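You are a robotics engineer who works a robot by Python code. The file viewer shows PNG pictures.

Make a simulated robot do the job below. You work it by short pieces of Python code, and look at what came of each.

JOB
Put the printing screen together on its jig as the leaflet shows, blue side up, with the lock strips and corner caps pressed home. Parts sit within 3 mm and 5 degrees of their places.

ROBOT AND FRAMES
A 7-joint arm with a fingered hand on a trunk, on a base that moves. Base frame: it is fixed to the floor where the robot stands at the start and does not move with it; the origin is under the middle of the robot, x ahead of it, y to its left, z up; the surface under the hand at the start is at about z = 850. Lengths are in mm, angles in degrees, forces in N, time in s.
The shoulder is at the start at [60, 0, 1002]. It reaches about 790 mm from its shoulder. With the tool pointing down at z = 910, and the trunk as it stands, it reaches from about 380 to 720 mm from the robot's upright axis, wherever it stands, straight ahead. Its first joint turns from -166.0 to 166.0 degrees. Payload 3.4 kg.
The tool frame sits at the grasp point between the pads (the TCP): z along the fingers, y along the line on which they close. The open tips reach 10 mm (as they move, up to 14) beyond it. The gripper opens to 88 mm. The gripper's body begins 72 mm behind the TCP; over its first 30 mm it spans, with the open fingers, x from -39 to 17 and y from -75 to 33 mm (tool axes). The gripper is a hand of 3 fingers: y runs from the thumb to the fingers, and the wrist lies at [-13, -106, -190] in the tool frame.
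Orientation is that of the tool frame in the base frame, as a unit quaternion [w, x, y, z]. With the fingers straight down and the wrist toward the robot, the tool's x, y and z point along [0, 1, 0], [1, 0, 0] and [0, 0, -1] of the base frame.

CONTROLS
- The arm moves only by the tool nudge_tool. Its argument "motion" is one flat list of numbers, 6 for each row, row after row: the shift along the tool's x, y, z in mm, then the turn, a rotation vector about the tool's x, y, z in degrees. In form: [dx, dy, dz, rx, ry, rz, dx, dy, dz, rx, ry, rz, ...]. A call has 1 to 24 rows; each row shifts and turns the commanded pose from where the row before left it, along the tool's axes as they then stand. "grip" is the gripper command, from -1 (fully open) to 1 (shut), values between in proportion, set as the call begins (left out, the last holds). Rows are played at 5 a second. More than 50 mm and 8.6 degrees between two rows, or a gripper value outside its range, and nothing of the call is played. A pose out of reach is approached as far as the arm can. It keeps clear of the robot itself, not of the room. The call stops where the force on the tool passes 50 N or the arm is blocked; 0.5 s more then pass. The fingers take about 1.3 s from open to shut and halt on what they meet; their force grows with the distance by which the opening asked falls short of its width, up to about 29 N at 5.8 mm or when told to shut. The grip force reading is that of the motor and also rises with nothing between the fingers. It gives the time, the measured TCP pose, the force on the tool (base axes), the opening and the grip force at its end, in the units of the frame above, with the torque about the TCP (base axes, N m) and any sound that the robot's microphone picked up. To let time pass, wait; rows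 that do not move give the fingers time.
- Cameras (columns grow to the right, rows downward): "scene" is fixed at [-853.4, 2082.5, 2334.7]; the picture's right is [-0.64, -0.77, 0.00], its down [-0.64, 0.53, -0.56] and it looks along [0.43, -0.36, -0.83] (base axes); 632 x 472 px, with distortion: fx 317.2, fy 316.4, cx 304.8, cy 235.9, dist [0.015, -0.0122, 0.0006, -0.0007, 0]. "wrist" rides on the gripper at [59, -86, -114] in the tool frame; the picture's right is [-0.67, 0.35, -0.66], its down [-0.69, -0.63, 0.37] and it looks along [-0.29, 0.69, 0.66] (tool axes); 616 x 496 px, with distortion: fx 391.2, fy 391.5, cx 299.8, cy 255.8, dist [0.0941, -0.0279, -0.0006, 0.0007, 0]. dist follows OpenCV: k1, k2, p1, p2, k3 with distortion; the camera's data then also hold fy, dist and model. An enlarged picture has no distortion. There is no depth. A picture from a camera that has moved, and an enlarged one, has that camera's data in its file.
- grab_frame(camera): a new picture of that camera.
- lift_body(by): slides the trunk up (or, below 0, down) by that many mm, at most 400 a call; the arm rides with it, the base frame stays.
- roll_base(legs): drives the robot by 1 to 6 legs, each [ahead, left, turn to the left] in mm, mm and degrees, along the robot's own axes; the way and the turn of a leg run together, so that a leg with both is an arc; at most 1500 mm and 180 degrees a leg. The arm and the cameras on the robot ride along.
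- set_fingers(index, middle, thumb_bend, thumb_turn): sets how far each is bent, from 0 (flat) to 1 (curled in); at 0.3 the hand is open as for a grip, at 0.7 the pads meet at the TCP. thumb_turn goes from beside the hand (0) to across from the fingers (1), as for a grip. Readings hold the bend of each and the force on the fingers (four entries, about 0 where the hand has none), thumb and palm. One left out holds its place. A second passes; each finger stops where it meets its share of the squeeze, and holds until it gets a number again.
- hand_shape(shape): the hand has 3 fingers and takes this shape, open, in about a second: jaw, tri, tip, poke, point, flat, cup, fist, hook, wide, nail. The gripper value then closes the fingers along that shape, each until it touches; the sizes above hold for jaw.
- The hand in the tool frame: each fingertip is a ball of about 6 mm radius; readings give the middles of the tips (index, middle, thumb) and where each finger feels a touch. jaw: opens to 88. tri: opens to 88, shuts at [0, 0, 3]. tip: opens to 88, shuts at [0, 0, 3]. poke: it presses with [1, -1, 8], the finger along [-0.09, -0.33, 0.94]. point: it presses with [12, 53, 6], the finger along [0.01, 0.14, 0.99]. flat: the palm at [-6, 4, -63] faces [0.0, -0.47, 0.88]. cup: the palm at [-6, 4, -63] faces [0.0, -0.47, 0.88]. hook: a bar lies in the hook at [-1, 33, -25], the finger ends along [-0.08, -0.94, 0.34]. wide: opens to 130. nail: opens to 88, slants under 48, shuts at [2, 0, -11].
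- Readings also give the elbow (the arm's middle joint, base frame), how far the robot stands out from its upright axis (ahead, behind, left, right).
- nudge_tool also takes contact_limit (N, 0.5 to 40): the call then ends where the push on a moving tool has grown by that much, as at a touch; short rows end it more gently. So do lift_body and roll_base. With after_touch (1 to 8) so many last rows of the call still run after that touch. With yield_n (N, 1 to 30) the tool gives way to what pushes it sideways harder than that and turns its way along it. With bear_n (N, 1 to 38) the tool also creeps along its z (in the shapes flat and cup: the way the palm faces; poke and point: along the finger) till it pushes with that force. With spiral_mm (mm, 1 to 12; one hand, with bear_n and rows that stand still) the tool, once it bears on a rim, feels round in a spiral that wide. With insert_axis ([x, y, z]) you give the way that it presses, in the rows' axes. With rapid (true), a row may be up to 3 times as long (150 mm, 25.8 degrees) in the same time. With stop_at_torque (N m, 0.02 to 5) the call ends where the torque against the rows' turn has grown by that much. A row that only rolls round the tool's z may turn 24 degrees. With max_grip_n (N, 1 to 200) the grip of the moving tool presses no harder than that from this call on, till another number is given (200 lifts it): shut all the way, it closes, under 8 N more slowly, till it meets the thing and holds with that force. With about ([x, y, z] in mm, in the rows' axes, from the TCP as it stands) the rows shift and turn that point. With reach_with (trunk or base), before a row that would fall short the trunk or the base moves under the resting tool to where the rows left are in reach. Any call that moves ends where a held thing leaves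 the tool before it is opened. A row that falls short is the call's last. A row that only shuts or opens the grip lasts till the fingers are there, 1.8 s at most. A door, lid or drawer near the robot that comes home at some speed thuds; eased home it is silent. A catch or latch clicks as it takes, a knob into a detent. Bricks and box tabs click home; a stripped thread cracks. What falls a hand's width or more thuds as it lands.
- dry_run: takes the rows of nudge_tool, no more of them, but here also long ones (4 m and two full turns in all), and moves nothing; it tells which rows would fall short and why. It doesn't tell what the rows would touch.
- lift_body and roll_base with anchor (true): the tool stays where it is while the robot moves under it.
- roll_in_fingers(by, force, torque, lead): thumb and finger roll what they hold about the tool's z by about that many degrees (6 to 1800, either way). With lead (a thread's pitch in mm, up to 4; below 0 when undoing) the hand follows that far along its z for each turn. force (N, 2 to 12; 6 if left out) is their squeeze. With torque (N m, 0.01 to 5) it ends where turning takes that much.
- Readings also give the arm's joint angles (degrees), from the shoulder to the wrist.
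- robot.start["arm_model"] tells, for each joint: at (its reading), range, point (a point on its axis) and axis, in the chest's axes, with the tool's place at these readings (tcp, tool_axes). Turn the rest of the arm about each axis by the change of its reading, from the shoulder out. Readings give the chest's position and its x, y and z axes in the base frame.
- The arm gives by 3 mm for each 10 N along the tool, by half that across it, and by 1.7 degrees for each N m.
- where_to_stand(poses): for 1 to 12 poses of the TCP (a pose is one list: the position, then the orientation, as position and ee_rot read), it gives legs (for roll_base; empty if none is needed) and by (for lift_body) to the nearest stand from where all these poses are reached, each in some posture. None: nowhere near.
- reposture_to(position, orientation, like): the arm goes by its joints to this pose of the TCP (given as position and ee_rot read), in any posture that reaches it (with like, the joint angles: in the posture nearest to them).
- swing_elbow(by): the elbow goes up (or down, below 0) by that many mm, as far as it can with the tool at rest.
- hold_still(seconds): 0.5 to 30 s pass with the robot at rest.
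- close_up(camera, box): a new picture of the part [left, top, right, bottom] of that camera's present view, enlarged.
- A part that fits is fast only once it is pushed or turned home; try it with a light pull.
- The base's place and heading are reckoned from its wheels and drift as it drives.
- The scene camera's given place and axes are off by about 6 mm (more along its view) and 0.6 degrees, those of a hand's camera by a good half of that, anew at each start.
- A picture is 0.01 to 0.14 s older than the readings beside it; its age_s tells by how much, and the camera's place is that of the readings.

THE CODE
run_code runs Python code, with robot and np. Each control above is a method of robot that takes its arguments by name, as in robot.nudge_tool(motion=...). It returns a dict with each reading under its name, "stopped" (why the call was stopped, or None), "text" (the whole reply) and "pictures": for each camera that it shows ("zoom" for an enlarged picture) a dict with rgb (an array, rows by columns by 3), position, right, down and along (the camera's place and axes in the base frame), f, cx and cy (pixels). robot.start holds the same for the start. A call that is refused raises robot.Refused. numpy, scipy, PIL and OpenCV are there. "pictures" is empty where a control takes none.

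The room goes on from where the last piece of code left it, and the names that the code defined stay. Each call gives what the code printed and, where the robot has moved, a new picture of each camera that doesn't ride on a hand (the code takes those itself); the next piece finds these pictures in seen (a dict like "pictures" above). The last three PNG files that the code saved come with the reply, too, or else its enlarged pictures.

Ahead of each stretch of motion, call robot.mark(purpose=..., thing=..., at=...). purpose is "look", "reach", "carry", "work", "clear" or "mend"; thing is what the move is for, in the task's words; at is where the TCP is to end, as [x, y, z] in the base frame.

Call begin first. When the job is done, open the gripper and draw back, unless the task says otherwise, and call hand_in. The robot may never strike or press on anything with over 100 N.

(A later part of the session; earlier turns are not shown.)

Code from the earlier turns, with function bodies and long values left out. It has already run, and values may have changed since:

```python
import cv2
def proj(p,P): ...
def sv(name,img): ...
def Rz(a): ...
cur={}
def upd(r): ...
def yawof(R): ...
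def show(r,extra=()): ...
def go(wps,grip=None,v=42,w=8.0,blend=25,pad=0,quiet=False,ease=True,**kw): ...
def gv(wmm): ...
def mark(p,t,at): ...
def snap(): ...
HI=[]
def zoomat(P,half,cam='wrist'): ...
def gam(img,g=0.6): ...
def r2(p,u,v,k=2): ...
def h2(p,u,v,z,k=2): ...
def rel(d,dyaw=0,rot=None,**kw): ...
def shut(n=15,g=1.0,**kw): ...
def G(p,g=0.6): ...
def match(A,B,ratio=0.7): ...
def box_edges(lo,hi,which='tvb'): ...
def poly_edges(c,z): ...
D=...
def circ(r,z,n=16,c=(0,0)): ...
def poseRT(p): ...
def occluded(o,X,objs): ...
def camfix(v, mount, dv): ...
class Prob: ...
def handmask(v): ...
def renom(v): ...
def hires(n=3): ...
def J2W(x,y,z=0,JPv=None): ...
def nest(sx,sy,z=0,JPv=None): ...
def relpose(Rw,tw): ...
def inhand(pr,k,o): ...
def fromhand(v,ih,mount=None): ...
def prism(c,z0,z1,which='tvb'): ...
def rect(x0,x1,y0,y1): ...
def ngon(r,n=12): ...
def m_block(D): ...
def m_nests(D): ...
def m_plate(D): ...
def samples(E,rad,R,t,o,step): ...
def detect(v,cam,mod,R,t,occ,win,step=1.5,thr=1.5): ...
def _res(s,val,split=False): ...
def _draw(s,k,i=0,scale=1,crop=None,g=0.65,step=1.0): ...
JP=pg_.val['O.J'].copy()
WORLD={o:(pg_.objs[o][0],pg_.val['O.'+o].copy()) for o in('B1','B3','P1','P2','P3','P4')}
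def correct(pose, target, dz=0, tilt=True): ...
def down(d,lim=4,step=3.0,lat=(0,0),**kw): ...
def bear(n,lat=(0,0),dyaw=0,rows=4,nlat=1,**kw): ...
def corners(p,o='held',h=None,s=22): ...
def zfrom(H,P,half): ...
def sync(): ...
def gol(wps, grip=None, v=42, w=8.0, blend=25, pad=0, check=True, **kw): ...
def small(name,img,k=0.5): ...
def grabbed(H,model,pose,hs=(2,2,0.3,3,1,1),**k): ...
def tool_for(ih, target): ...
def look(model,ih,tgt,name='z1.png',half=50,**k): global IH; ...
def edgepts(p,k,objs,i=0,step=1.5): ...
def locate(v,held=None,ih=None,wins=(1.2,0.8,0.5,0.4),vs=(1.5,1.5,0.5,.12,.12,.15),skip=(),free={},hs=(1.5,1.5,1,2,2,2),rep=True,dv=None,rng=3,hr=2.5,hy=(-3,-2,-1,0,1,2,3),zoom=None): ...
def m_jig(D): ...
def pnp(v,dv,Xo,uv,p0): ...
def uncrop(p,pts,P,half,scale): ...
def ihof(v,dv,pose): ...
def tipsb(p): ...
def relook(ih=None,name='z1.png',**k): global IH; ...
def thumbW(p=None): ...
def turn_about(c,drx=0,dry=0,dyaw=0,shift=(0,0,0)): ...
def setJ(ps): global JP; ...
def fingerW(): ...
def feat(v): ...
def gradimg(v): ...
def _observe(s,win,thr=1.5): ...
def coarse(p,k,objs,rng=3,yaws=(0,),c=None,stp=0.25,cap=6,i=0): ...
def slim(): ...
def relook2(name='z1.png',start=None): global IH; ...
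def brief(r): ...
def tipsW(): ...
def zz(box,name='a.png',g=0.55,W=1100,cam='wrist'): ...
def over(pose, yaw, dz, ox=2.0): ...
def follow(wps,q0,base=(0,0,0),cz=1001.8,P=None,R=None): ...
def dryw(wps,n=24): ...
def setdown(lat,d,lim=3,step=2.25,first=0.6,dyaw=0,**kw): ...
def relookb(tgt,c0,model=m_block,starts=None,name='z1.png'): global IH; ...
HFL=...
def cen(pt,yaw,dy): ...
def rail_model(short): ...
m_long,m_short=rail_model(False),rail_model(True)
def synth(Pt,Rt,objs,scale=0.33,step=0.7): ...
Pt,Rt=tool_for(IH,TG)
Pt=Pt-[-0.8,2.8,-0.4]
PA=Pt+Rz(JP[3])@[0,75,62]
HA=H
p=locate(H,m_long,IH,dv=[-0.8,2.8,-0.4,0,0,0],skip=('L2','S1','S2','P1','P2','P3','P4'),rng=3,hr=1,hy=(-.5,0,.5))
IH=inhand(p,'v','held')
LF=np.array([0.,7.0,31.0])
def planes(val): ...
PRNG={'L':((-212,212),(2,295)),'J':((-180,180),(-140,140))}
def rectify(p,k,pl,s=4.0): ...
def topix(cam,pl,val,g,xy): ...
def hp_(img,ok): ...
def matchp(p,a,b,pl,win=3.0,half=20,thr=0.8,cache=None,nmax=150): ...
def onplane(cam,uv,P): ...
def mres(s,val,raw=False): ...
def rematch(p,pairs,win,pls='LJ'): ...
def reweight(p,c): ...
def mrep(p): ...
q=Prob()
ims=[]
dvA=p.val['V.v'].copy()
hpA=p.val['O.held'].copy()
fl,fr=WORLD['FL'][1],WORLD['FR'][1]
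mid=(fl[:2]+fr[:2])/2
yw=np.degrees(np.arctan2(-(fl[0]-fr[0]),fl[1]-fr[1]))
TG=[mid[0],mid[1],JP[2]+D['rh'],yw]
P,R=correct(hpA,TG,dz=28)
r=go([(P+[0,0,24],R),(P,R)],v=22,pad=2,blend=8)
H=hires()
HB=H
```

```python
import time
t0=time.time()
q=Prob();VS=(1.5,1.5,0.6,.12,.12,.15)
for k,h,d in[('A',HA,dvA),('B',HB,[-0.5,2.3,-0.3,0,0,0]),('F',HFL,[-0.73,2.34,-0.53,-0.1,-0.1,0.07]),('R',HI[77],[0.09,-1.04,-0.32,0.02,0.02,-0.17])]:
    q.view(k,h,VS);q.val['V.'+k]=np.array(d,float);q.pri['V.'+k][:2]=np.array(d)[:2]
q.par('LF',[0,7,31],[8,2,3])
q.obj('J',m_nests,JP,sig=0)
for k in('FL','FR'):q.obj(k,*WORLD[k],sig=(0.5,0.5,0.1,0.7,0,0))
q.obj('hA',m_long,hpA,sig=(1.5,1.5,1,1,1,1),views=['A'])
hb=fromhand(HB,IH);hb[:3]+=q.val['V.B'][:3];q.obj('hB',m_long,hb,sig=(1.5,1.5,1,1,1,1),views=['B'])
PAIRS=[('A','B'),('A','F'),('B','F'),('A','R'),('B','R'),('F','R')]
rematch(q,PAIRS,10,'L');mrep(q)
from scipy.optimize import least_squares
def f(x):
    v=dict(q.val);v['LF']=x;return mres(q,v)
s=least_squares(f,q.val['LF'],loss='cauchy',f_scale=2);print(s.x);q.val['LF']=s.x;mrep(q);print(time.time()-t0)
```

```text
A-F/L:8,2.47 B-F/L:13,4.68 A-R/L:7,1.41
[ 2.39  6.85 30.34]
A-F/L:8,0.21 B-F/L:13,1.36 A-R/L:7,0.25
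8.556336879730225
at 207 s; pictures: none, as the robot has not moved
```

```python
t0=time.time()
rematch(q,PAIRS,4);mrep(q);reweight(q,1.5);q.solve((1.0,));reweight(q,0.8);q.solve((0.6,));mrep(q);q.report()
rematch(q,PAIRS,1.5);reweight(q,0.6);q.solve((0.5,));reweight(q,0.4);q.solve((0.4,));mrep(q);q.report();print(time.time()-t0)
def raildiff(rail,b1,b2,L=None):
    # tenon offsets (across, along, height of tenon foot over block top) at both ends
    L=(D['rl'] if L is None else L)+D['tl']+D['tt']/2;R,t=poseRT(rail);out=[]
    for b in(b1,b2):
        s=np.sign((np.array(b[:3])-t)@R[:,1]);X=R@[0,s*L,-D['rh']+D['t1']]+t
        Rb=Rz(b[3]);k=np.argmax([-s*R[:,1]@Rb@a for a in([1,0,0],[0,-1,0])]);a=Rb@([1,0,0],[0,-1,0])[k]
        C=np.array(b[:3])+a*(22-(D['sl']+D['sd'])/2);out.append(Rz(JP[3]).T@(X-C))
    return np.array(out)
print(raildiff(q.val['O.hB'],q.val['O.FL'],q.val['O.FR']))
ims=[]
for k in 'BF':
    for pl in 'LJ':
        im,ok,*_=rectify(q,k,pl);im=gam(im,0.7)*ok[...,None];ims.append(cv2.resize(im,(800,560),interpolation=cv2.INTER_AREA))
sv('z1.png',np.vstack([np.hstack(ims[:2]),np.hstack(ims[2:])]))
sv('z2.png',q.draw('B',scale=0.6))
```

```text
A-B/J:2,1.09 A-F/L:8,0.20 B-F/L:14,1.36 A-R/L:7,0.28 A-R/J:9,0.66 F-R/J:2,0.63
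A-B/J:2,0.13 A-F/L:8,0.03 B-F/L:14,0.11 A-R/L:7,0.09 A-R/J:9,0.37 F-R/J:2,0.07
V.A [-0.63  1.75 -0.03 -0.04 -0.01 -0.08] +- [0.17 0.17 0.21 0.1  0.1  0.09]
V.B [-0.01  1.24  0.54  0.05 -0.04 -0.05] +- [0.36 0.24 0.36 0.11 0.12 0.13]
V.F [-0.56  2.51  0.1  -0.02 -0.    0.04] +- [0.1  0.1  0.21 0.04 0.09 0.02]
V.R [-0.06 -1.19  0.12 -0.03 -0.01 -0.17] +- [0.14 0.11 0.27 0.05 0.09 0.03]
LF [ 2.9   6.7  29.99] +- [0.28 0.13 0.14]
O.FL [514.25 133.22 892.34 -82.65   0.     0.  ] +- [0.08 0.11 0.08 0.16 0.   0.  ]
O.FR [ 553.18 -164.38  892.35  187.29    0.      0.  ] +- [0.09 0.14 0.08 0.15 0.   0.  ]
O.hA [526.43  58.41 950.28   7.44   0.6    0.38] +- [0.21 0.35 0.27 0.15 0.18 0.29]
O.hB [531.18 -16.82 919.2    7.55  -0.13   0.29] +- [0.38 0.4  0.4  0.18 0.2  0.29]
A/J:18,0.17 A/FL:119,0.03 A/hA:213,0.04 B/hB:209,0.04 F/J:196,0.04 F/FL:136,0.06 F/FR:189,0.09 R/J:109,0.03 R/FL:70,0.41 R/FR:144,0.06
A-B/L:3,0.04 A-F/L:10,0.06 B-F/L:12,0.09 A-R/L:7,0.08 A-R/J:9,0.30 F-R/J:2,0.06
V.A [-0.65  1.75  0.02 -0.02 -0.01 -0.06] +- [0.18 0.17 0.22 0.1  0.1  0.09]
V.B [ 0.62  1.56  0.28  0.03 -0.03 -0.05] +- [0.62 0.37 0.39 0.11 0.12 0.14]
V.F [-0.56  2.51  0.14 -0.01 -0.01  0.04] +- [0.1  0.1  0.21 0.04 0.09 0.02]
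V.R [-0.07 -1.19  0.11 -0.02 -0.03 -0.16] +- [0.14 0.12 0.28 0.06 0.09 0.03]
LF [ 2.7   6.63 30.01] +- [0.3  0.14 0.14]
O.FL [514.23 133.21 892.34 -82.69   0.     0.  ] +- [0.09 0.11 0.08 0.16 0.   0.  ]
O.FR [ 553.18 -164.41  892.35  187.28    0.      0.  ] +- [0.09 0.15 0.08 0.15 0.   0.  ]
O.hA [526.41  58.4  950.34   7.46   0.62   0.38] +- [0.22 0.35 0.28 0.15 0.18 0.29]
O.hB [531.78 -16.54 918.98   7.56  -0.13   0.3 ] +- [0.63 0.48 0.42 0.19 0.2  0.3 ]
A/J:19,0.21 A/FL:119,0.04 A/hA:213,0.04 B/FR:1,0.27 B/hB:209,0.04 F/J:196,0.04 F/FL:141,0.06 F/FR:189,0.09 R/J:108,0.03 R/FL:70,0.42 R/FR:144,0.06
22.055221796035767
[[-2.35 -0.84 10.11]
 [-1.9  -0.6  10.54]]
at 207 s; pictures: z1.png, z2.png
```

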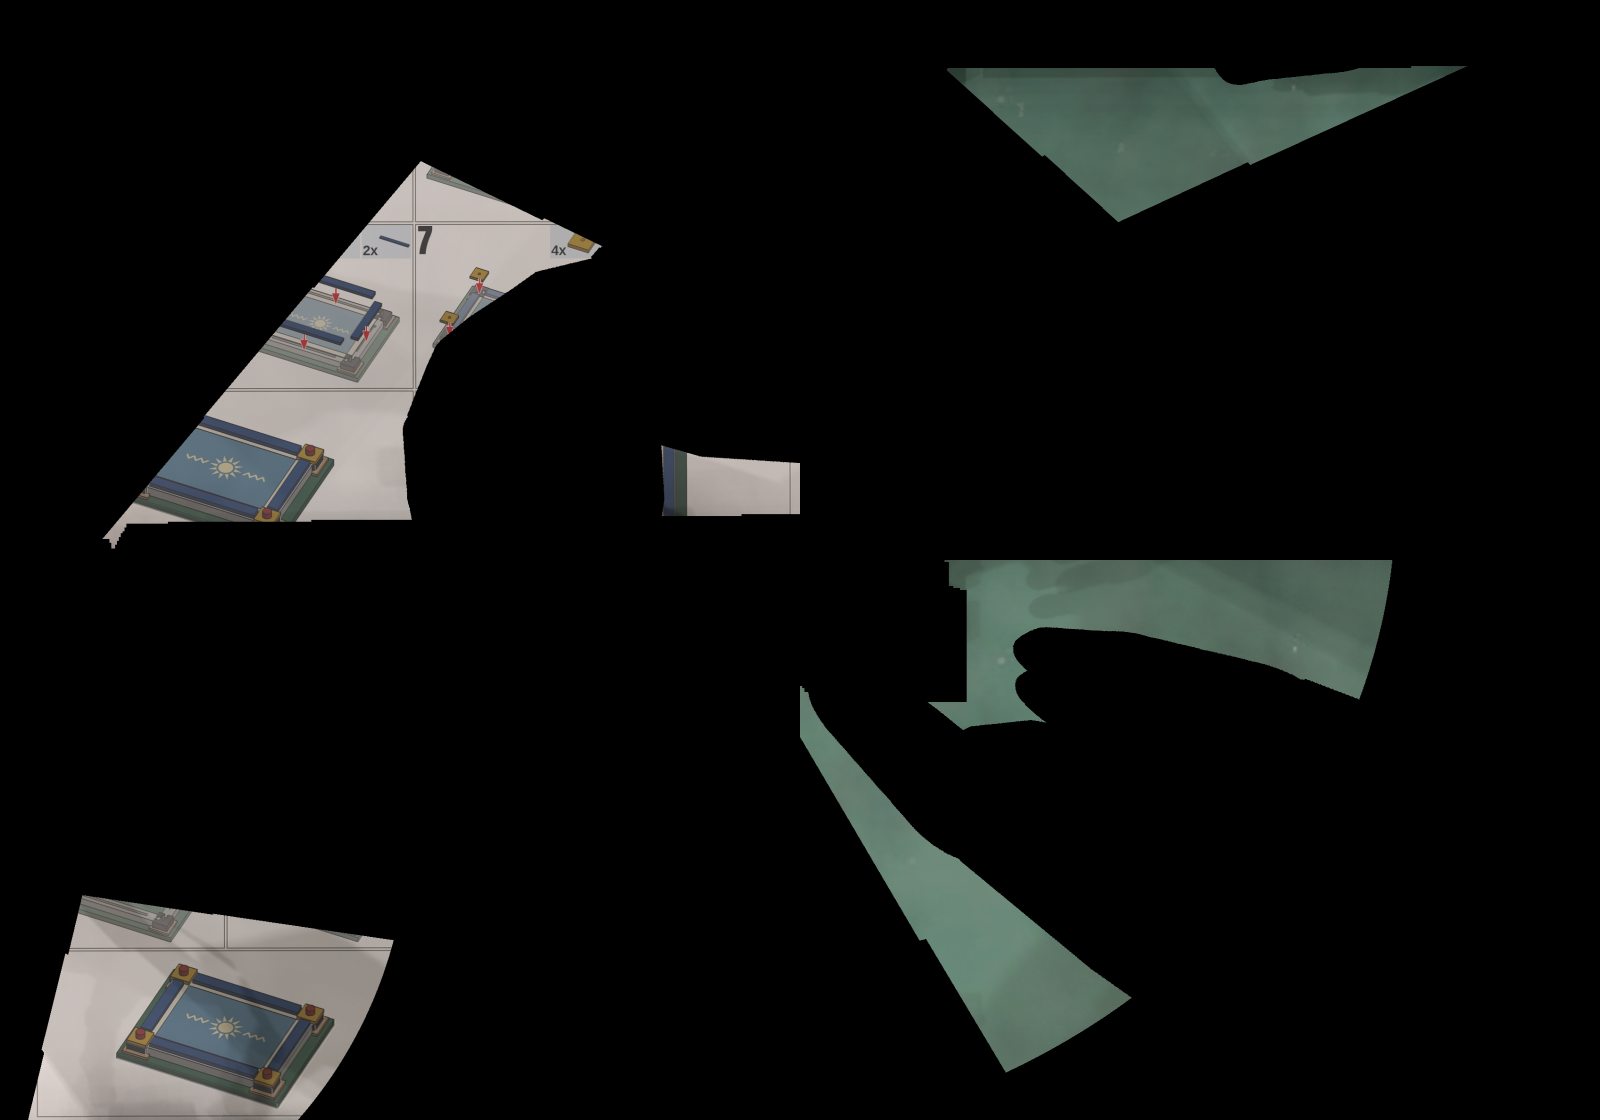

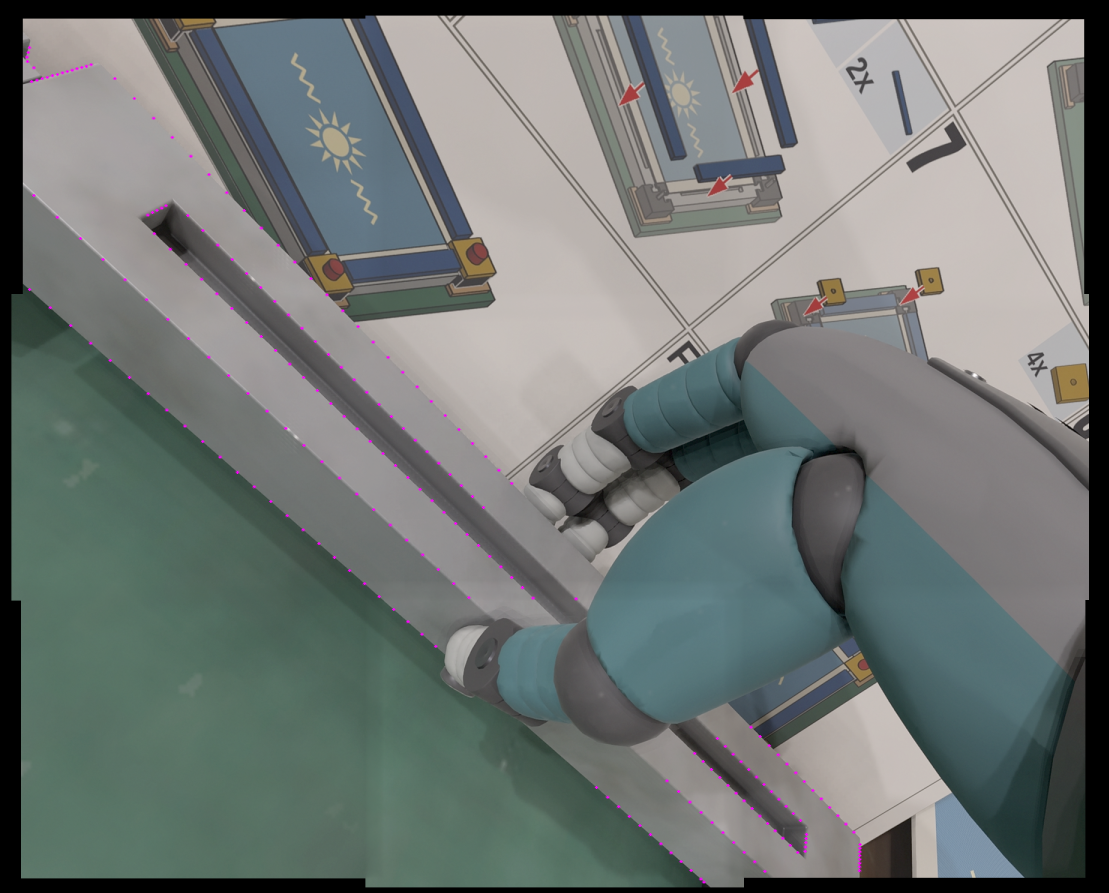

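```python
def matchp(p,a,b,pl,win=1.5,half=14,thr=0.8,cache=None,nmax=120):
    cache={} if cache is None else cache
    for k in(a,b):
        if (k,pl) not in cache:
            im,ok,g,cam,res=rectify(p,k,pl);cache[k,pl]=(hp_(im,ok),ok,g,cam,res)
    A,oa,g,ca,ra=cache[a,pl];B,ob,g,cb,rb=cache[b,pl];w=int(win*g[2])
    if pl=='J':
        half=16;A=cv2.GaussianBlur(A,(0,0),1.2);B=cv2.GaussianBlur(B,(0,0),1.2)
    m=cv2.erode((oa&ob).astype(np.uint8),np.ones((2*half+1,2*half+1),np.uint8),borderValue=0)
    m[:half+w+3]=0;m[-half-w-3:]=0;m[:,:half+w+3]=0;m[:,-half-w-3:]=0
    if m.sum()==0:return None
    if pl=='J':
        S=np.minimum(cv2.dilate(A,np.ones((w+1,w+1))),cv2.dilate(B,np.ones((w+1,w+1))));S=cv2.GaussianBlur(S,(0,0),3)*m
        mx=(S==cv2.dilate(S,np.ones((25,25))))&(S>0.012);pts=np.argwhere(mx)[:,::-1]
    else:
        gx=cv2.Sobel(A,cv2.CV_32F,1,0)/8;gy=cv2.Sobel(A,cv2.CV_32F,0,1)/8;S=cv2.GaussianBlur(gx*gx+gy*gy,(0,0),4)*m
        mx=(S==cv2.dilate(S,np.ones((15,15))))&(S>0.012**2);pts=np.argwhere(mx)[:,::-1]
    if len(pts)>nmax:pts=pts[np.random.RandomState(0).permutation(len(pts))[:nmax]]
    out=[];Ws=[]
    yy,xx=np.mgrid[-w:w+1,-w:w+1]
    for x,y in pts:
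        T=A[y-half:y+half+1,x-half:x+half+1];S=B[y-half-w:y+half+w+1,x-half-w:x+half+w+1]
        C=cv2.matchTemplate(S,T,cv2.TM_CCOEFF_NORMED);j,i=np.unravel_index((C-0.03*(xx**2+yy**2)/w**2).argmax(),C.shape)
        if C[j,i]<thr or not(0<i<2*w and 0<j<2*w):continue
        gr=np.array([(C[j,i+1]-C[j,i-1])/2,(C[j+1,i]-C[j-1,i])/2])
        Hh=np.array([[C[j,i+1]-2*C[j,i]+C[j,i-1],(C[j+1,i+1]-C[j+1,i-1]-C[j-1,i+1]+C[j-1,i-1])/4],[0,C[j+1,i]-2*C[j,i]+C[j-1,i]]]);Hh[1,0]=Hh[0,1]
        ev,U=np.linalg.eigh(-Hh)
        if ev[1]<=0:continue
        two=ev[0]>0.2*ev[1]
        if pl=='J' and not two:continue
        d=U[:,1]*(U[:,1]@gr)/ev[1]+(U[:,0]*(U[:,0]@gr)/ev[0] if two else 0)
        if np.abs(d).max()>1.2:continue
        U=U*[[1],[-1]];Ws.append(np.stack([U[:,1],U[:,0]*(np.sqrt(ev[0]/ev[1]) if two else 0)]))
        out.append((x,y,x+i-w+d[0],y+j-w+d[1],max(ra[y,x],rb[y,x])))
    if len(out)<1:return None
    out=np.array(out);return dict(a=a,b=b,pl=pl,ua=topix(ca,pl,p.val,g,out[:,:2]),ub=topix(cb,pl,p.val,g,out[:,2:4]),res=out[:,4],w=np.ones(len(out)),W=np.array(Ws),xy=out[:,:2])
def mres(s,val,raw=False):
    PL=planes(val);cams={k:s.cam(k,s.views[k][0],val) for k in s.views};out=[]
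    for m in s.mt:
        e=onplane(cams[m['a']],m['ua'],PL[m['pl']])-onplane(cams[m['b']],m['ub'],PL[m['pl']]);e=np.einsum('nij,nj->ni',m['W'],e)
        sg=(0.06+0.4*m['res'])*(max(1,np.sqrt(len(e)/15)))*(1.5 if m['pl']=='J' else 1)
        out.append(e if raw else (e*(m['w']/sg)[:,None]).ravel())
    return out if raw else (np.concatenate(out) if out else np.zeros(0))
t0=time.time()
q.extra=[];q.objs['FL']=(m_block,['A','B','F'],None)
for k,i,d in[('G',81,[-0.66,2.91,0.02,-0.13,-0.04,-0.03]),('S',73,[-0.84,-0.9,-0.14,0.07,0.02,0.01])]:
    q.view(k,HI[i],VS);q.val['V.'+k]=np.array(d,float);q.pri['V.'+k][:2]=np.array(d)[:2]
q.objs['FR']=(m_block,['A','B','F','R','G'],None)
q.obj('hG',m_block,[514.67,136.3,918.99,-83.1,0.38,-0.88],sig=0.7,views=['G']);q.obj('hS',m_block,[553.08,-167.46,919.94,-172.87,-0.86,1.61],sig=0.7,views=['S'])
PAIRS=[('A','B'),('A','F'),('B','F'),('A','R'),('B','R'),('F','R'),('A','G'),('B','G'),('A','S'),('B','S'),('G','S')]
rematch(q,PAIRS,1.5);mrep(q);reweight(q,0.7);q.solve((0.5,));reweight(q,0.35);q.solve((0.4,));reweight(q,0.25);q.solve((0.4,));mrep(q);q.report();print(time.time()-t0)
print(raildiff(q.val['O.hB'],q.val['O.FL'],q.val['O.FR']))
```

```text
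A-B/L:20,0.12 A-B/J:9,0.66 A-F/L:58,0.04 A-F/J:10,0.20 B-F/L:75,0.14 B-F/J:3,0.65 A-R/L:16,0.10 A-R/J:9,0.26 B-R/L:1,0.97 B-R/J:16,0.75 F-R/J:9,0.11 A-G/L:59,0.13 A-G/J:1,0.60 B-G/L:73,0.15 B-G/J:1,0.47 A-S/L:8,0.18 A-S/J:9,1.14 B-S/L:10,0.40 B-S/J:4,1.67 G-S/J:7,1.20
A-B/L:20,0.01 A-B/J:9,0.27 A-F/L:58,0.02 A-F/J:10,0.18 B-F/L:75,0.03 B-F/J:3,0.10 A-R/L:16,0.07 A-R/J:9,0.35 B-R/L:1,0.16 B-R/J:16,0.27 F-R/J:9,0.13 A-G/L:59,0.02 A-G/J:1,0.40 B-G/L:73,0.03 B-G/J:1,0.08 A-S/L:8,0.04 A-S/J:9,0.24 B-S/L:10,0.01 B-S/J:4,0.19 G-S/J:7,0.36
V.A [-0.54  1.73 -0.   -0.07  0.   -0.02] +- [0.11 0.1  0.12 0.05 0.07 0.04]
V.B [-0.21  1.11  0.84  0.06 -0.1  -0.01] +- [0.12 0.1  0.16 0.06 0.08 0.06]
V.F [-0.54  2.5   0.08 -0.04 -0.01  0.04] +- [0.06 0.08 0.11 0.03 0.06 0.02]
V.R [ 0.03 -1.07 -0.3   0.06 -0.02 -0.15] +- [0.11 0.1  0.2  0.04 0.05 0.02]
LF [ 2.89  6.73 30.02] +- [0.09 0.04 0.06]
O.FL [514.27 133.15 892.3  -82.64   0.     0.  ] +- [0.08 0.09 0.08 0.16 0.   0.  ]
O.FR [ 553.18 -164.59  892.37  187.29    0.      0.  ] +- [0.07 0.13 0.07 0.12 0.   0.  ]
O.hA [526.52  58.38 950.32   7.5    0.57   0.39] +- [0.17 0.32 0.22 0.13 0.16 0.28]
O.hB [530.99 -16.83 919.45   7.55  -0.17   0.23] +- [0.18 0.37 0.26 0.15 0.19 0.29]
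V.G [-0.63  2.97  0.18 -0.14 -0.04 -0.04] +- [0.07 0.09 0.13 0.03 0.06 0.02]
V.S [-0.78 -0.97  0.16  0.07  0.02 -0.23] +- [0.16 0.11 0.2  0.04 0.06 0.03]
O.hG [514.68 136.31 919.07 -83.1    0.38  -0.91] +- [0.15 0.31 0.45 0.22 0.42 0.3 ]
O.hS [ 553.17 -167.47  920.14 -173.08   -0.87    1.67] +- [0.21 0.33 0.48 0.22 0.4  0.31]
A/J:18,0.09 A/FL:119,0.05 A/hA:213,0.04 B/FR:1,0.36 B/hB:210,0.05 F/J:197,0.05 F/FL:135,0.07 F/FR:195,0.08 R/J:197,0.05 R/FR:142,0.09 G/J:198,0.08 G/FR:211,0.07 G/hG:107,0.04 S/J:184,0.06 S/hS:107,0.03
20.91482424736023
[[-3.16 -0.97 10.5 ]
 [-2.7  -0.61 11.11]]
at 207 s; pictures: none, as the robot has not moved
```

```python
MAP=q;LF=q.val['LF'].copy()
for k in('FL','FR'):WORLD[k]=(m_block,q.val['O.'+k].copy())
RC={}
for k in 'ABFGR':
    for pl in 'LJ':
        im,ok,g,cam,res=rectify(q,k,pl);RC[k,pl]=(hp_(im,ok),ok,g,cam,res)
def track(model,ih,dv,refs='ABF',win=2.5,name='z1.png',skip=('L2','S1','S2','P1','P2','P3','P4'),hs=(1.5,1.5,1.5,1,1.5,1.5),H=None,free={},hr=1.5):
    global IH
    H=hires() if H is None else H
    p=Prob();p.view('v',H,VS);p.val['V.v']=np.array(dv,float);p.pri['V.v'][:2]=np.array(dv)[:2]
    for k in refs:p.views[k]=MAP.views[k];p.par('V.'+k,MAP.val['V.'+k],0)
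    for o,(m,ps) in WORLD.items():
        if o not in skip:p.obj(o,m,ps,sig=free.get(o,0),views=['v'])
    if model is not None:
        ps=fromhand(H,ih);ps[:3]+=p.val['V.v'][:3];p.obj('held',model,ps,sig=hs,views=['v'])
    cache=dict(RC);p.mt=[]
    for k in refs:
        for pl in 'LJ':
            m=matchp(p,k,'v',pl,win,cache=cache,thr=0.8 if pl=='L' else 0.7)
            if m is not None:p.mt.append(m)
    def f(x):
        v=dict(p.val);v['V.v']=x;return np.r_[mres(p,v),(x-p.pri['V.v'])/p.sig['V.v']]
    x0=p.val['V.v'].copy();x=least_squares(f,x0,loss='cauchy',f_scale=1.5).x;p.val['V.v']=x;p.extra.append(mres)
    if model is not None:
        p.val['O.held'][:3]+=x[:3]-x0[:3]
        if hr:
            d=coarse(p,'v',['held'],hr,(-1,-.5,0,.5,1),p.val['O.held']);p.val['O.held'][[0,1,3]]+=d
        p.pri['O.held']=p.val['O.held'].copy()
    reweight(p,0.4);p.solve((1.2,0.7));reweight(p,0.25);p.solve((0.4,));mrep(p);p.report(('V.v','O.'))
    if name:sv(name,p.draw('v',scale=0.5))
    slim()
    if model is not None:IH=inhand(p,'v','held');return p,p.val['O.held'].copy()
    return p,None
def railtarget(a,b):
    a,b=WORLD[a][1],WORLD[b][1];mid=(a[:2]+b[:2])/2;return [mid[0],mid[1],JP[2]+D['rh'],np.degrees(np.arctan2(-(a[0]-b[0]),a[1]-b[1]))]
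TG=railtarget('FL','FR');hp=q.val['O.hB'].copy();dv=q.val['V.B'].copy();IH=inhand(q,'B','hB')
P,R=correct(hp,TG,dz=26.0)
r=go([(P,R)],v=8,pad=2)
p,hp=track(m_long,IH,dv);print(raildiff(hp,WORLD['FL'][1],WORLD['FR'][1]))
```

```text
t 208.0 P [533.4, -15.4, 911.3] yaw 7.71 tilt [-0.28 -0.67] F [-0.1, -0.2, -1.8] T [0.01, 0.0, -0.01] w 22.0 gf 25.1 stop: None
   | mean force: [0.44, 0.39, -1.61]
   | touch: [[5.3, 14.9, 2.9], [-9.1, 14.3, 3.0], [-0.1, -14.5, 1.4]]
   | joints allow a turn about the tool's z of: [160.0, -80.0]
A-v/L:21,0.01 A-v/J:9,0.22 B-v/L:120,0.02 B-v/J:33,0.27 F-v/L:76,0.03 F-v/J:2,0.03
V.v [-0.11  1.54 -0.22  0.01 -0.04 -0.04] +- [0.06 0.05 0.1  0.03 0.06 0.03]
O.held [534.25 -15.8  915.93   7.63   0.12  -0.04] +- [0.15 0.34 0.23 0.14 0.17 0.29]
v/held:206,0.04
[[ 0.12 -0.3   7.6 ]
 [ 0.92  0.07  6.98]]
at 208 s; pictures: scene, z1.png
```

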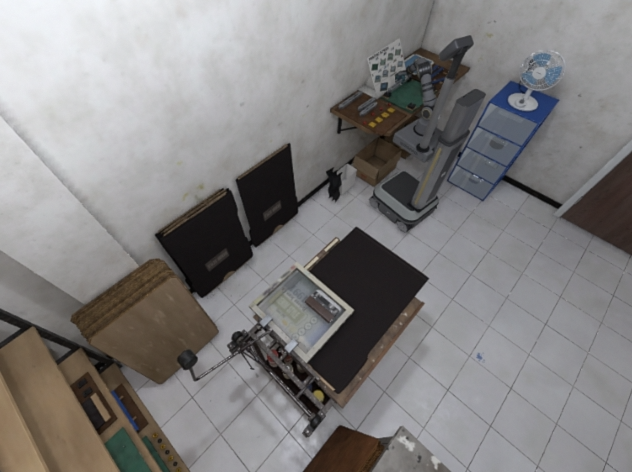

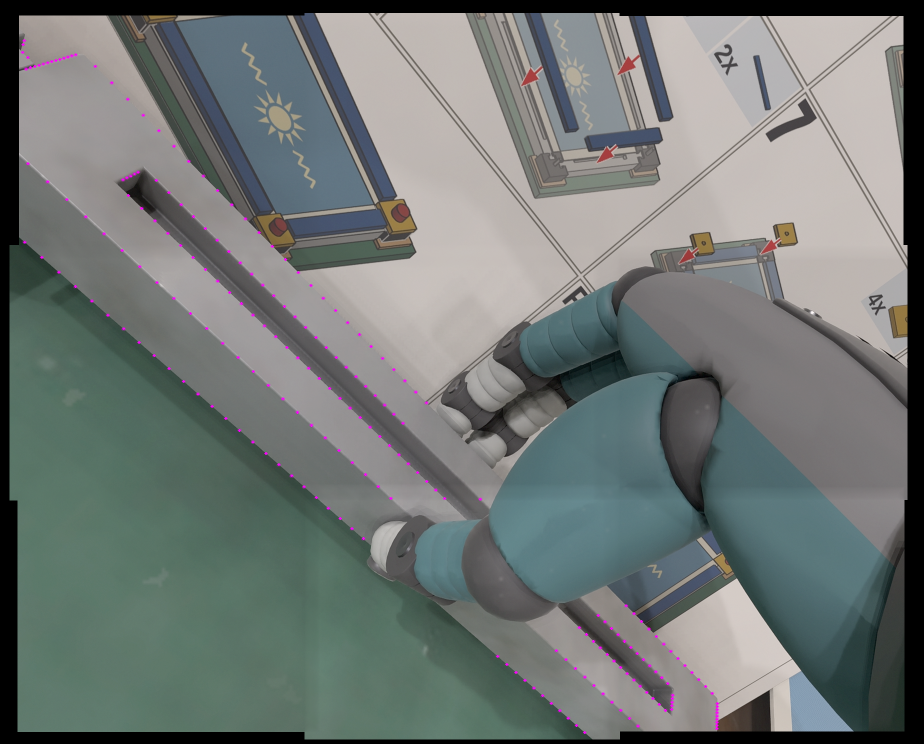

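```python
dv=p.val['V.v'].copy()
P,R=correct(hp,TG,dz=20.7,tilt=False)
r=go([(P,R)],v=2.5,pad=2,contact_limit=2.5,ease=False)
p,hp=track(m_long,IH,dv);print(raildiff(hp,WORLD['FL'][1],WORLD['FR'][1]))
```

```text
t 209.2 P [533.7, -15.4, 905.0] yaw 7.22 tilt [-0.37 -0.59] F [-1.0, 0.2, -2.1] T [0.03, -0.02, -0.02] w 22.0 gf 24.8 stop: None
   | mean force: [-0.06, 0.13, -1.41]
   | touch: [[4.9, 15.2, 2.9], [-9.3, 14.8, 2.5], [-0.2, -15.3, 1.9]]
   | joints allow a turn about the tool's z of: [160.0, -80.0]
A-v/L:13,0.01 A-v/J:7,0.20 B-v/L:120,0.01 B-v/J:22,0.19 F-v/L:76,0.03 F-v/J:2,0.14
V.v [-0.04  1.12  0.75  0.04 -0.07 -0.02] +- [0.07 0.05 0.11 0.04 0.06 0.04]
O.held [534.8  -16.29 911.1    7.13   0.1   -0.02] +- [0.16 0.36 0.24 0.14 0.19 0.3 ]
v/FR:1,0.26 v/FL:3,0.21 v/held:199,0.04
[[ 1.79 -0.86  2.72]
 [ 0.21 -0.49  2.19]]
at 209 s; pictures: scene, z1.png
```

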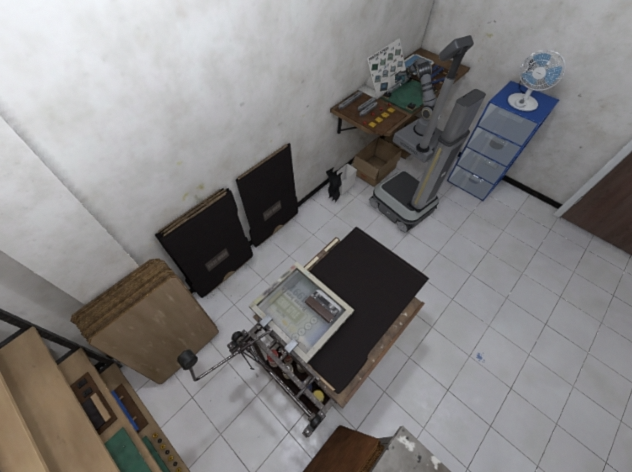

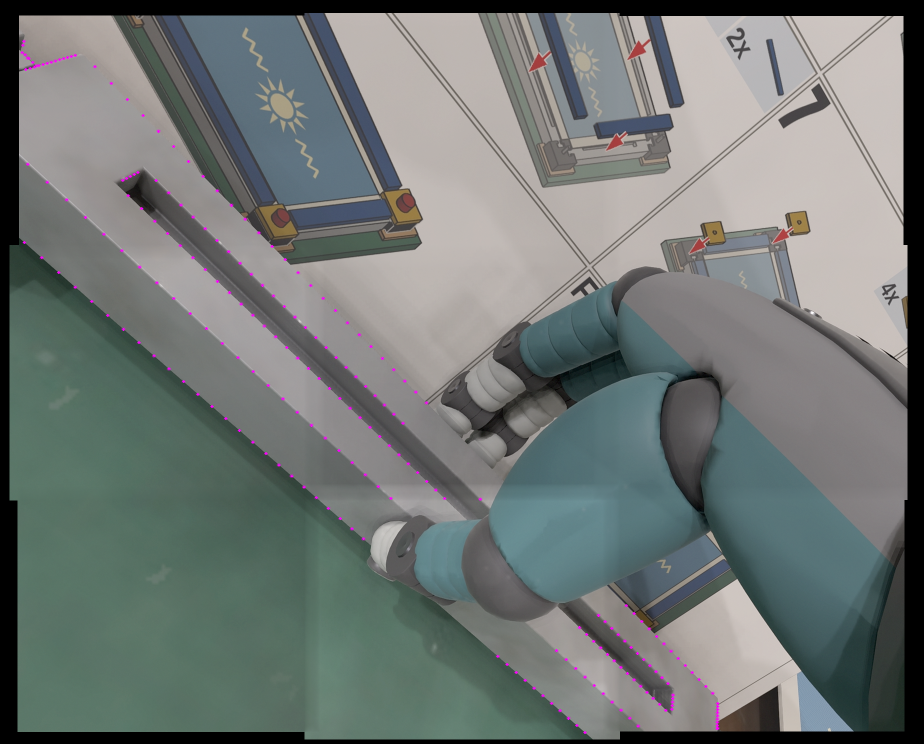

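```python
dv=p.val['V.v'].copy()
P,R=correct(hp,TG,dz=hp[2]-TG[2]-0.5,tilt=False)
r=go([(P,R)],v=3,pad=2,ease=False)
p,hp=track(m_long,IH,dv);print(raildiff(hp,WORLD['FL'][1],WORLD['FR'][1]))
```

```text
t 209.9 P [532.7, -15.4, 905.7] yaw 7.70 tilt [-0.2  -0.58] F [0.3, 0.0, -1.7] T [0.02, -0.01, 0.0] w 22.0 gf 25.2 stop: None
   | mean force: [-0.2, -0.15, -1.74]
   | touch: [[4.9, 15.5, 3.4], [-8.6, 14.8, 2.9], [-0.4, -14.8, 2.2]]
   | joints allow a turn about the tool's z of: [160.0, -80.0]
A-v/L:14,0.01 A-v/J:8,0.20 B-v/L:119,0.01 B-v/J:25,0.24 F-v/L:77,0.03 F-v/J:2,0.13
V.v [ 0.2   1.72 -0.36 -0.01 -0.06 -0.  ] +- [0.07 0.05 0.11 0.04 0.07 0.04]
O.held [533.97 -15.49 910.28   7.6    0.21   0.01] +- [0.15 0.35 0.24 0.14 0.18 0.3 ]
v/FR:1,0.18 v/FL:4,0.12 v/held:200,0.04
[[-0.08  0.07  2.16]
 [ 0.62  0.44  1.11]]
at 210 s; pictures: scene, z1.png
```

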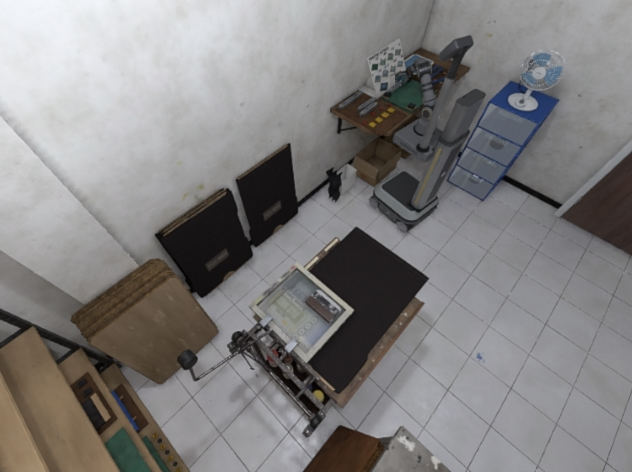

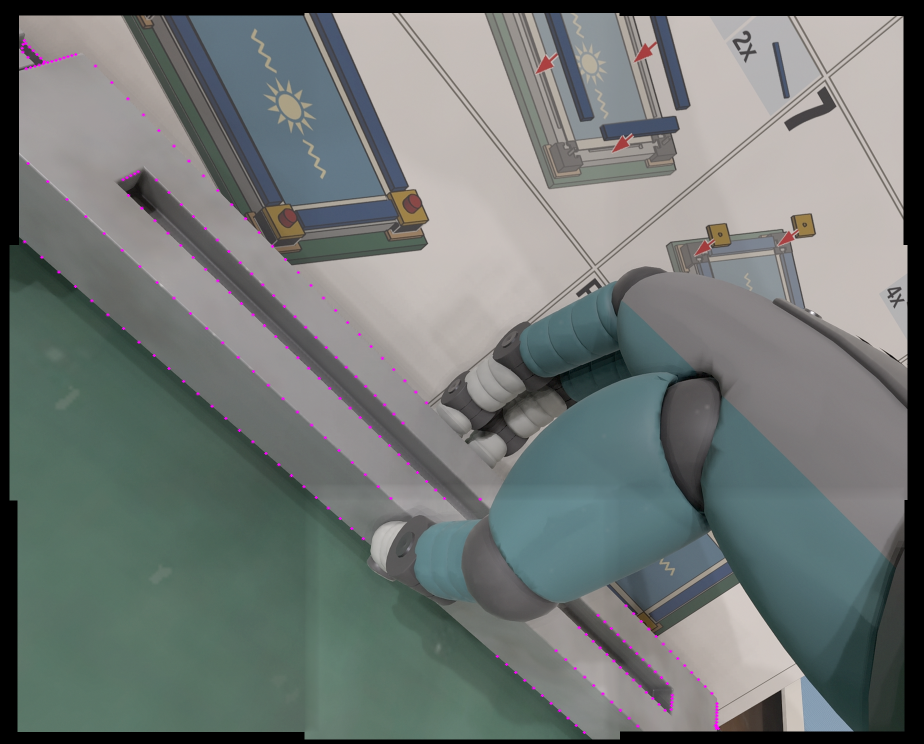

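```python
dv=p.val['V.v'].copy()
r=upd(robot.lift_body(by=-5,contact_limit=3));show(r)
p,hp=track(m_long,IH,dv);print(raildiff(hp,WORLD['FL'][1],WORLD['FR'][1]))
```

```text
t 210.8 P [533.8, -15.0, 899.9] yaw 7.79 tilt [-0.2  -0.58] F [0.7, -0.3, -1.8] T [0.01, -0.01, 0.03] w 22.2 gf 25.3 stop: None
   | touch: [[4.0, 15.4, 3.3], [-8.5, 15.0, 3.4], [0.4, -15.1, 1.6]]
A-v/L:10,0.01 A-v/J:4,0.39 B-v/L:119,0.01 B-v/J:17,0.27 F-v/L:74,0.03 F-v/J:2,0.09
V.v [-0.89  1.28  0.42  0.07 -0.07 -0.01] +- [0.07 0.05 0.12 0.04 0.07 0.04]
O.held [533.77 -15.88 905.38   7.17   0.36  -0.17] +- [0.15 0.34 0.23 0.14 0.18 0.3 ]
v/FR:7,0.02 v/FL:7,0.03 v/held:207,0.04
[[ 0.77 -0.25 -2.42]
 [-0.61  0.12 -4.09]]
at 211 s; pictures: scene, z1.png
```

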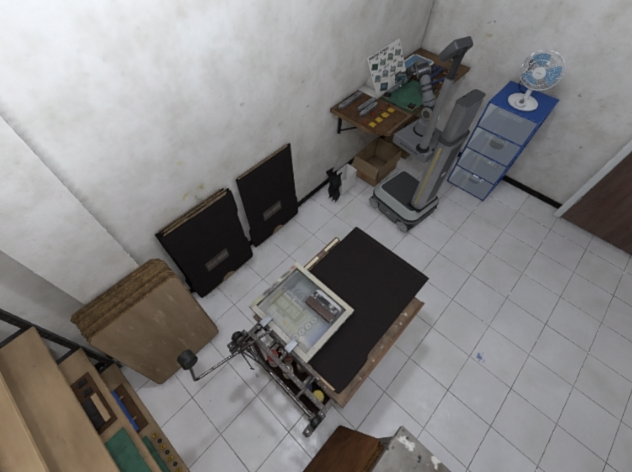

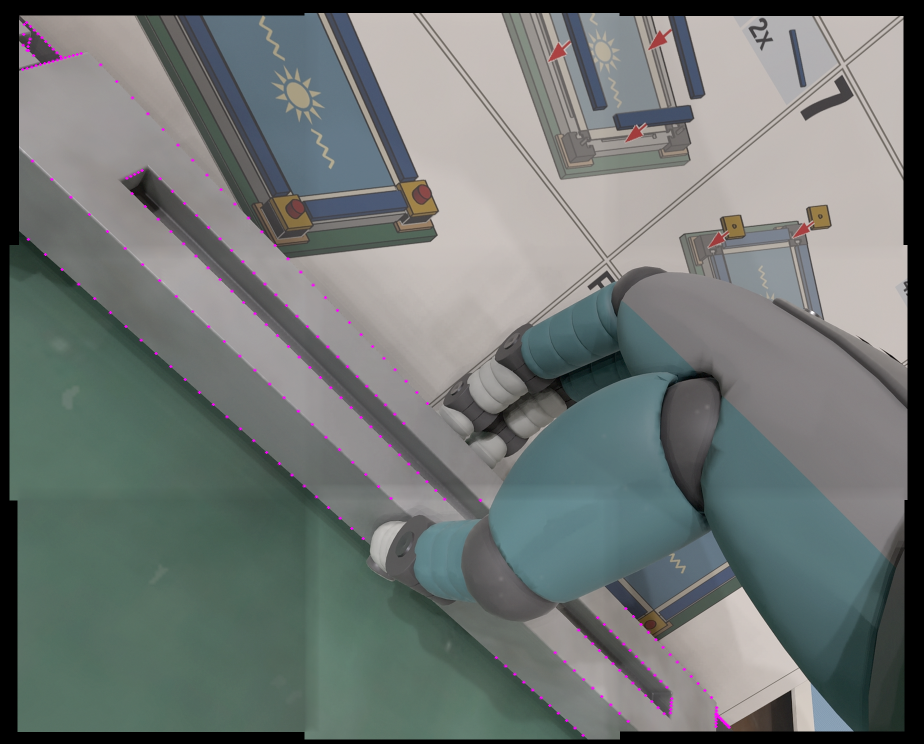

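```python
dv=p.val['V.v'].copy()
r=down(18,lim=5,step=3)
p,hp=track(m_long,IH,dv);print(raildiff(hp,WORLD['FL'][1],WORLD['FR'][1]),hp[2]-TG[2])
```

```text
t 212.9 P [532.3, -16.7, 884.6] yaw 7.79 tilt [-0.2  -0.58] F [1.1, 0.8, -0.1] T [0.0, -0.01, 0.08] w 22.2 gf 25.3 stop: stopped in row 6: the force on the tool changed by as much as was asked; the commanded pose now lies on the row's line, as far along as the tool got
   | touch: [[4.3, 15.2, 2.8], [-8.6, 14.6, 3.5], [-0.4, -14.9, 1.9]]
   | joints allow a turn about the tool's z of: [160.0, -80.0]
   | stopped in row 6: the force on the tool changed by as much as was asked; the commanded pose now lies on the row's line, as far along as the tool got
A-v/L:4,0.01 A-v/J:8,0.47 B-v/L:88,0.01 B-v/J:13,0.19 F-v/L:65,0.04 F-v/J:1,0.18
V.v [ 0.04  2.07  0.05 -0.04  0.   -0.02] +- [0.07 0.04 0.11 0.04 0.07 0.04]
O.held [533.29 -16.5  889.93   7.43   0.    -0.22] +- [0.16 0.32 0.23 0.13 0.16 0.29]
v/J:8,0.34 v/FR:36,0.05 v/FL:18,0.07 v/held:208,0.04
[[ -0.42  -0.9  -18.74]
 [ -0.53  -0.54 -18.67]] 0.2538157589714274
at 213 s; pictures: scene, z1.png
```

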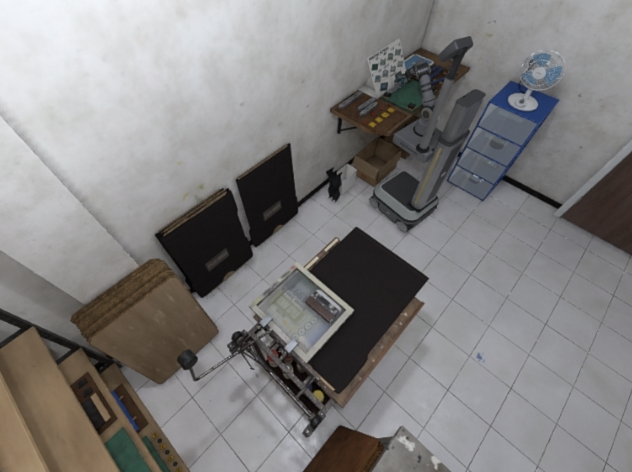

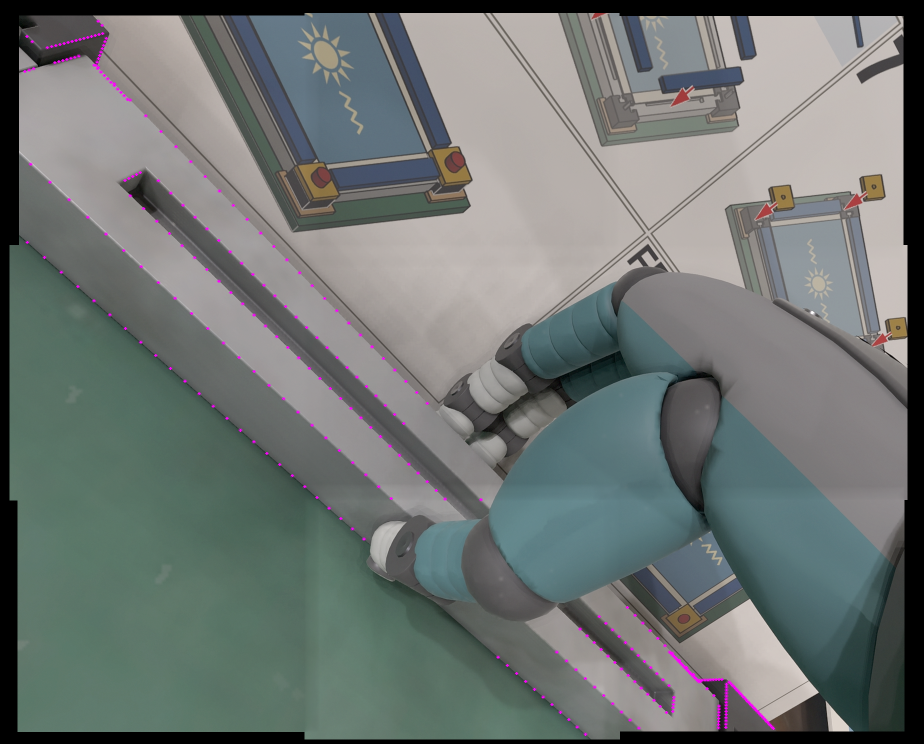

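```python
WORLD['RF']=(m_long,np.r_[hp[:2],TG[2],hp[3],0,0]);dvJ=p.val['V.v'].copy()
mark('clear','long rail',cur['P']+[0,0,50])
r=upd(robot.nudge_tool(motion=[0.0]*6,grip=gv(40)));brief(r)
l2=WORLD['L2'][1];dv=np.array([-0.95,4.1,-0.3,0,0,0.1])
Pg,Rg=over(l2,l2[3]-dv[5],30,ox=1.5);Pg=Pg-dv[:3]
if r['gripper_width']>36:
    mark('reach','long rail',Pg)
    r=gol([(cur['P']+[0,0,55],cur['R']),(np.array([500,150,952.]),Rg),(np.array([510,290,952.]),Rg),(Pg+[0,0,28],Rg),(Pg,Rg)],pad=1)
    H=hires();SKJ=('J','NR','NL','FR','FL','RF')
    p=locate(H,dv=dv,skip=SKJ,rng=2.5)
    sv('z1.png',p.draw('v',scale=0.5))
```

```text
t 214.0 F [1.0, 0.3, 0.2] T [-0.01, 0.0, 0.0] ff [0.0, 0.0] 0.1 bend [0.52, 0.51, 0.52, 1.0] tips [[4.6, 26.3, 2.5], [-8.6, 26.0, 3.6], [0.2, -27.0, 3.5]] touch None None
t 217.7 P [656.9, 391.2, 911.2] yaw 7.06 tilt [0.08 0.09] F [0.2, 0.0, 0.8] T [-0.04, 0.0, 0.02] w 39.3 gf 0.1 stop: None
   | joints allow a turn about the tool's z of: [60.0, -60.0]
   aim [657.77 389.29 909.83] rows 16 joints [-38.2, 43.4, -30.6, 69.8, 21.2, 35.3, 0.7]
V.v [-0.41  3.03 -0.1   0.    0.02  0.12] +- [0.13 0.24 0.19 0.1  0.11 0.06]
v/L2:222,0.02
at 218 s; pictures: scene, z1.png
```

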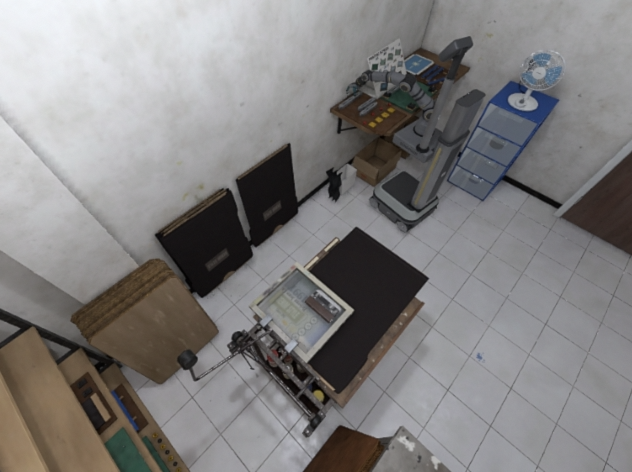

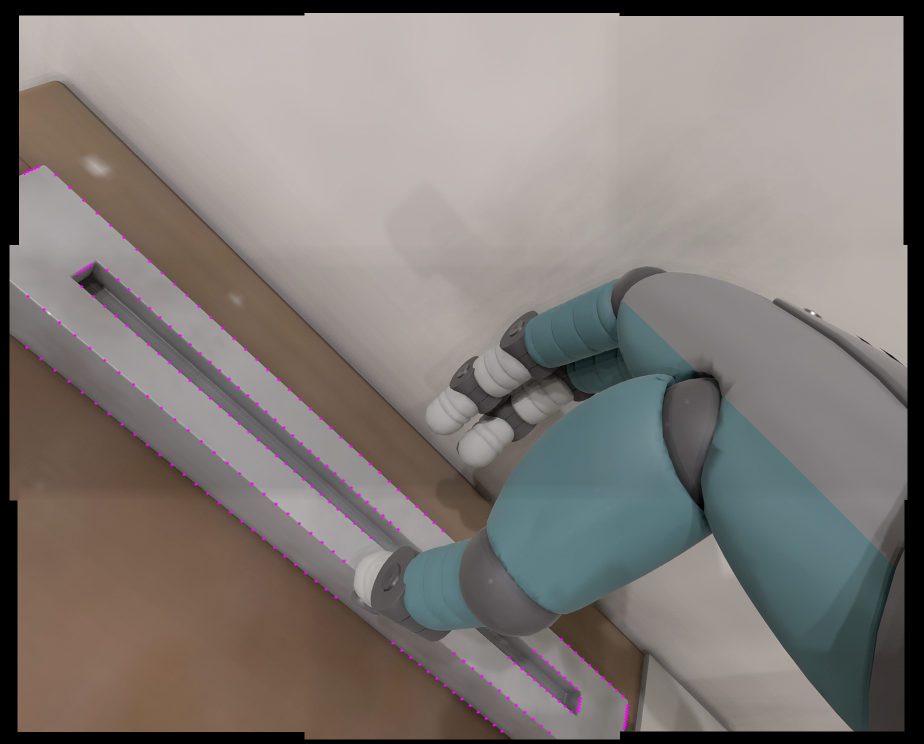

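```python
dv=p.val['V.v'].copy()
Pg,Rg=over(l2,l2[3]-dv[5],-5.8,ox=1.3);Pg=Pg-dv[:3]
mark('reach','long rail',Pg)
r=go([(Pg+[0,0,14],Rg),(Pg,Rg)],v=14,pad=1,blend=6)
H=hires();p=locate(H,dv=dv,skip=SKJ,rng=2)
O=cur['P']+p.val['V.v'][:3];e=cur['R'].T@(l2[:3]-O);print('rail in tool',e,r['fingertips'])
dv=p.val['V.v'].copy()
if abs(e[0]+1.3)<2 and abs(e[1])<2.5:
    r=shut(25);del WORLD['L2']
    H=hires();p=Prob();p.view('v',H,(0.01,0.01,0.3,.1,.1,0.01));p.val['V.v']=dv.copy();p.pri['V.v']=dv.copy();p.obj('held',m_long,l2,sig=(2,2,0.1,2,0.2,1))
    d=coarse(p,'v',['held'],2.5,(-1,-.5,0,.5,1),l2);p.val['O.held'][[0,1,3]]+=d
    p.solve((1,0.6,0.4));p.report();IH=inhand(p,'v','held');print(tipsb(p))
sv('z1.png',p.draw('v',scale=0.5))
TG=railtarget('NL','NR');Pt,Rt=tool_for(IH,TG);Pt=Pt-[-0.5,2,0]
PA=Pt+Rz(JP[3])@[0,75,62]
W=[(cur['P']+[0,0,66],cur['R']),(np.r_[(cur['P']+Rz(JP[3])@[-175,0,0])[:2],950],Rt),(PA+Rz(JP[3])@[0,70,6],Rt),(PA,Rt)]
print(dryw(W+[(Pt+[0,0,55],Rt),(Pt,Rt)]))
```

```text
t 219.0 P [657.7, 388.8, 873.8] yaw 7.06 tilt [0.08 0.09] F [-0.9, 0.4, -0.1] T [0.03, -0.01, 0.01] w 39.3 gf 0.1 stop: None
   | joints allow a turn about the tool's z of: [60.0, -70.0]
V.v [-0.69  3.82 -1.    0.01  0.04  0.15] +- [0.12 0.2  0.16 0.09 0.11 0.07]
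v/L2:223,0.04
rail in tool [-0.7  -0.1  -6.73] [[4.8, 25.6, 4.8], [-8.6, 26.0, 3.6], [0.2, -27.0, 3.5]]
t 220.3 P [657.6, 388.8, 873.3] yaw 7.06 tilt [0.08 0.09] F [0.6, 0.2, -0.1] T [0.02, 0.0, 0.03] w 21.2 gf 25.0 stop: None
   | mean force: [0.15, -0.4, 0.04]
   | finger forces: [15.4, 8.0, 0.0, 0.1, 23.4, 0.0]
   | fingertips: [[3.9, 16.4, 3.2], [-10.2, 16.8, 2.6], [-0.2, -20.7, 1.9]]
   | touch: [[4.6, 13.7, 2.8], [-9.8, 13.9, 3.3], [0.0, -16.3, 2.3]]
   | joints allow a turn about the tool's z of: [60.0, -70.0]
V.v [-0.69  3.82 -1.15  0.02  0.04  0.15] +- [0.01 0.01 0.17 0.09 0.1  0.01]
O.held [656.42 391.62 879.55   6.74  -0.02  -0.06] +- [0.12 0.27 0.1  0.11 0.14 0.29]
v/held:210,0.03
[[ 16.96   4.94 -10.63]
 [ 17.44  -9.16 -10.06]
 [-20.11   0.63  -9.25]]
would fall short: row 11, 12, 13 (row 11: joint 4 at its end (1 is at the shoulder); short by 22.0 mm and 0.0 degrees; another posture of the arm reaches the last pose; with reach_with the robot looks for a place from which the rows are in reach)
at 220 s; pictures: scene, z1.png
```

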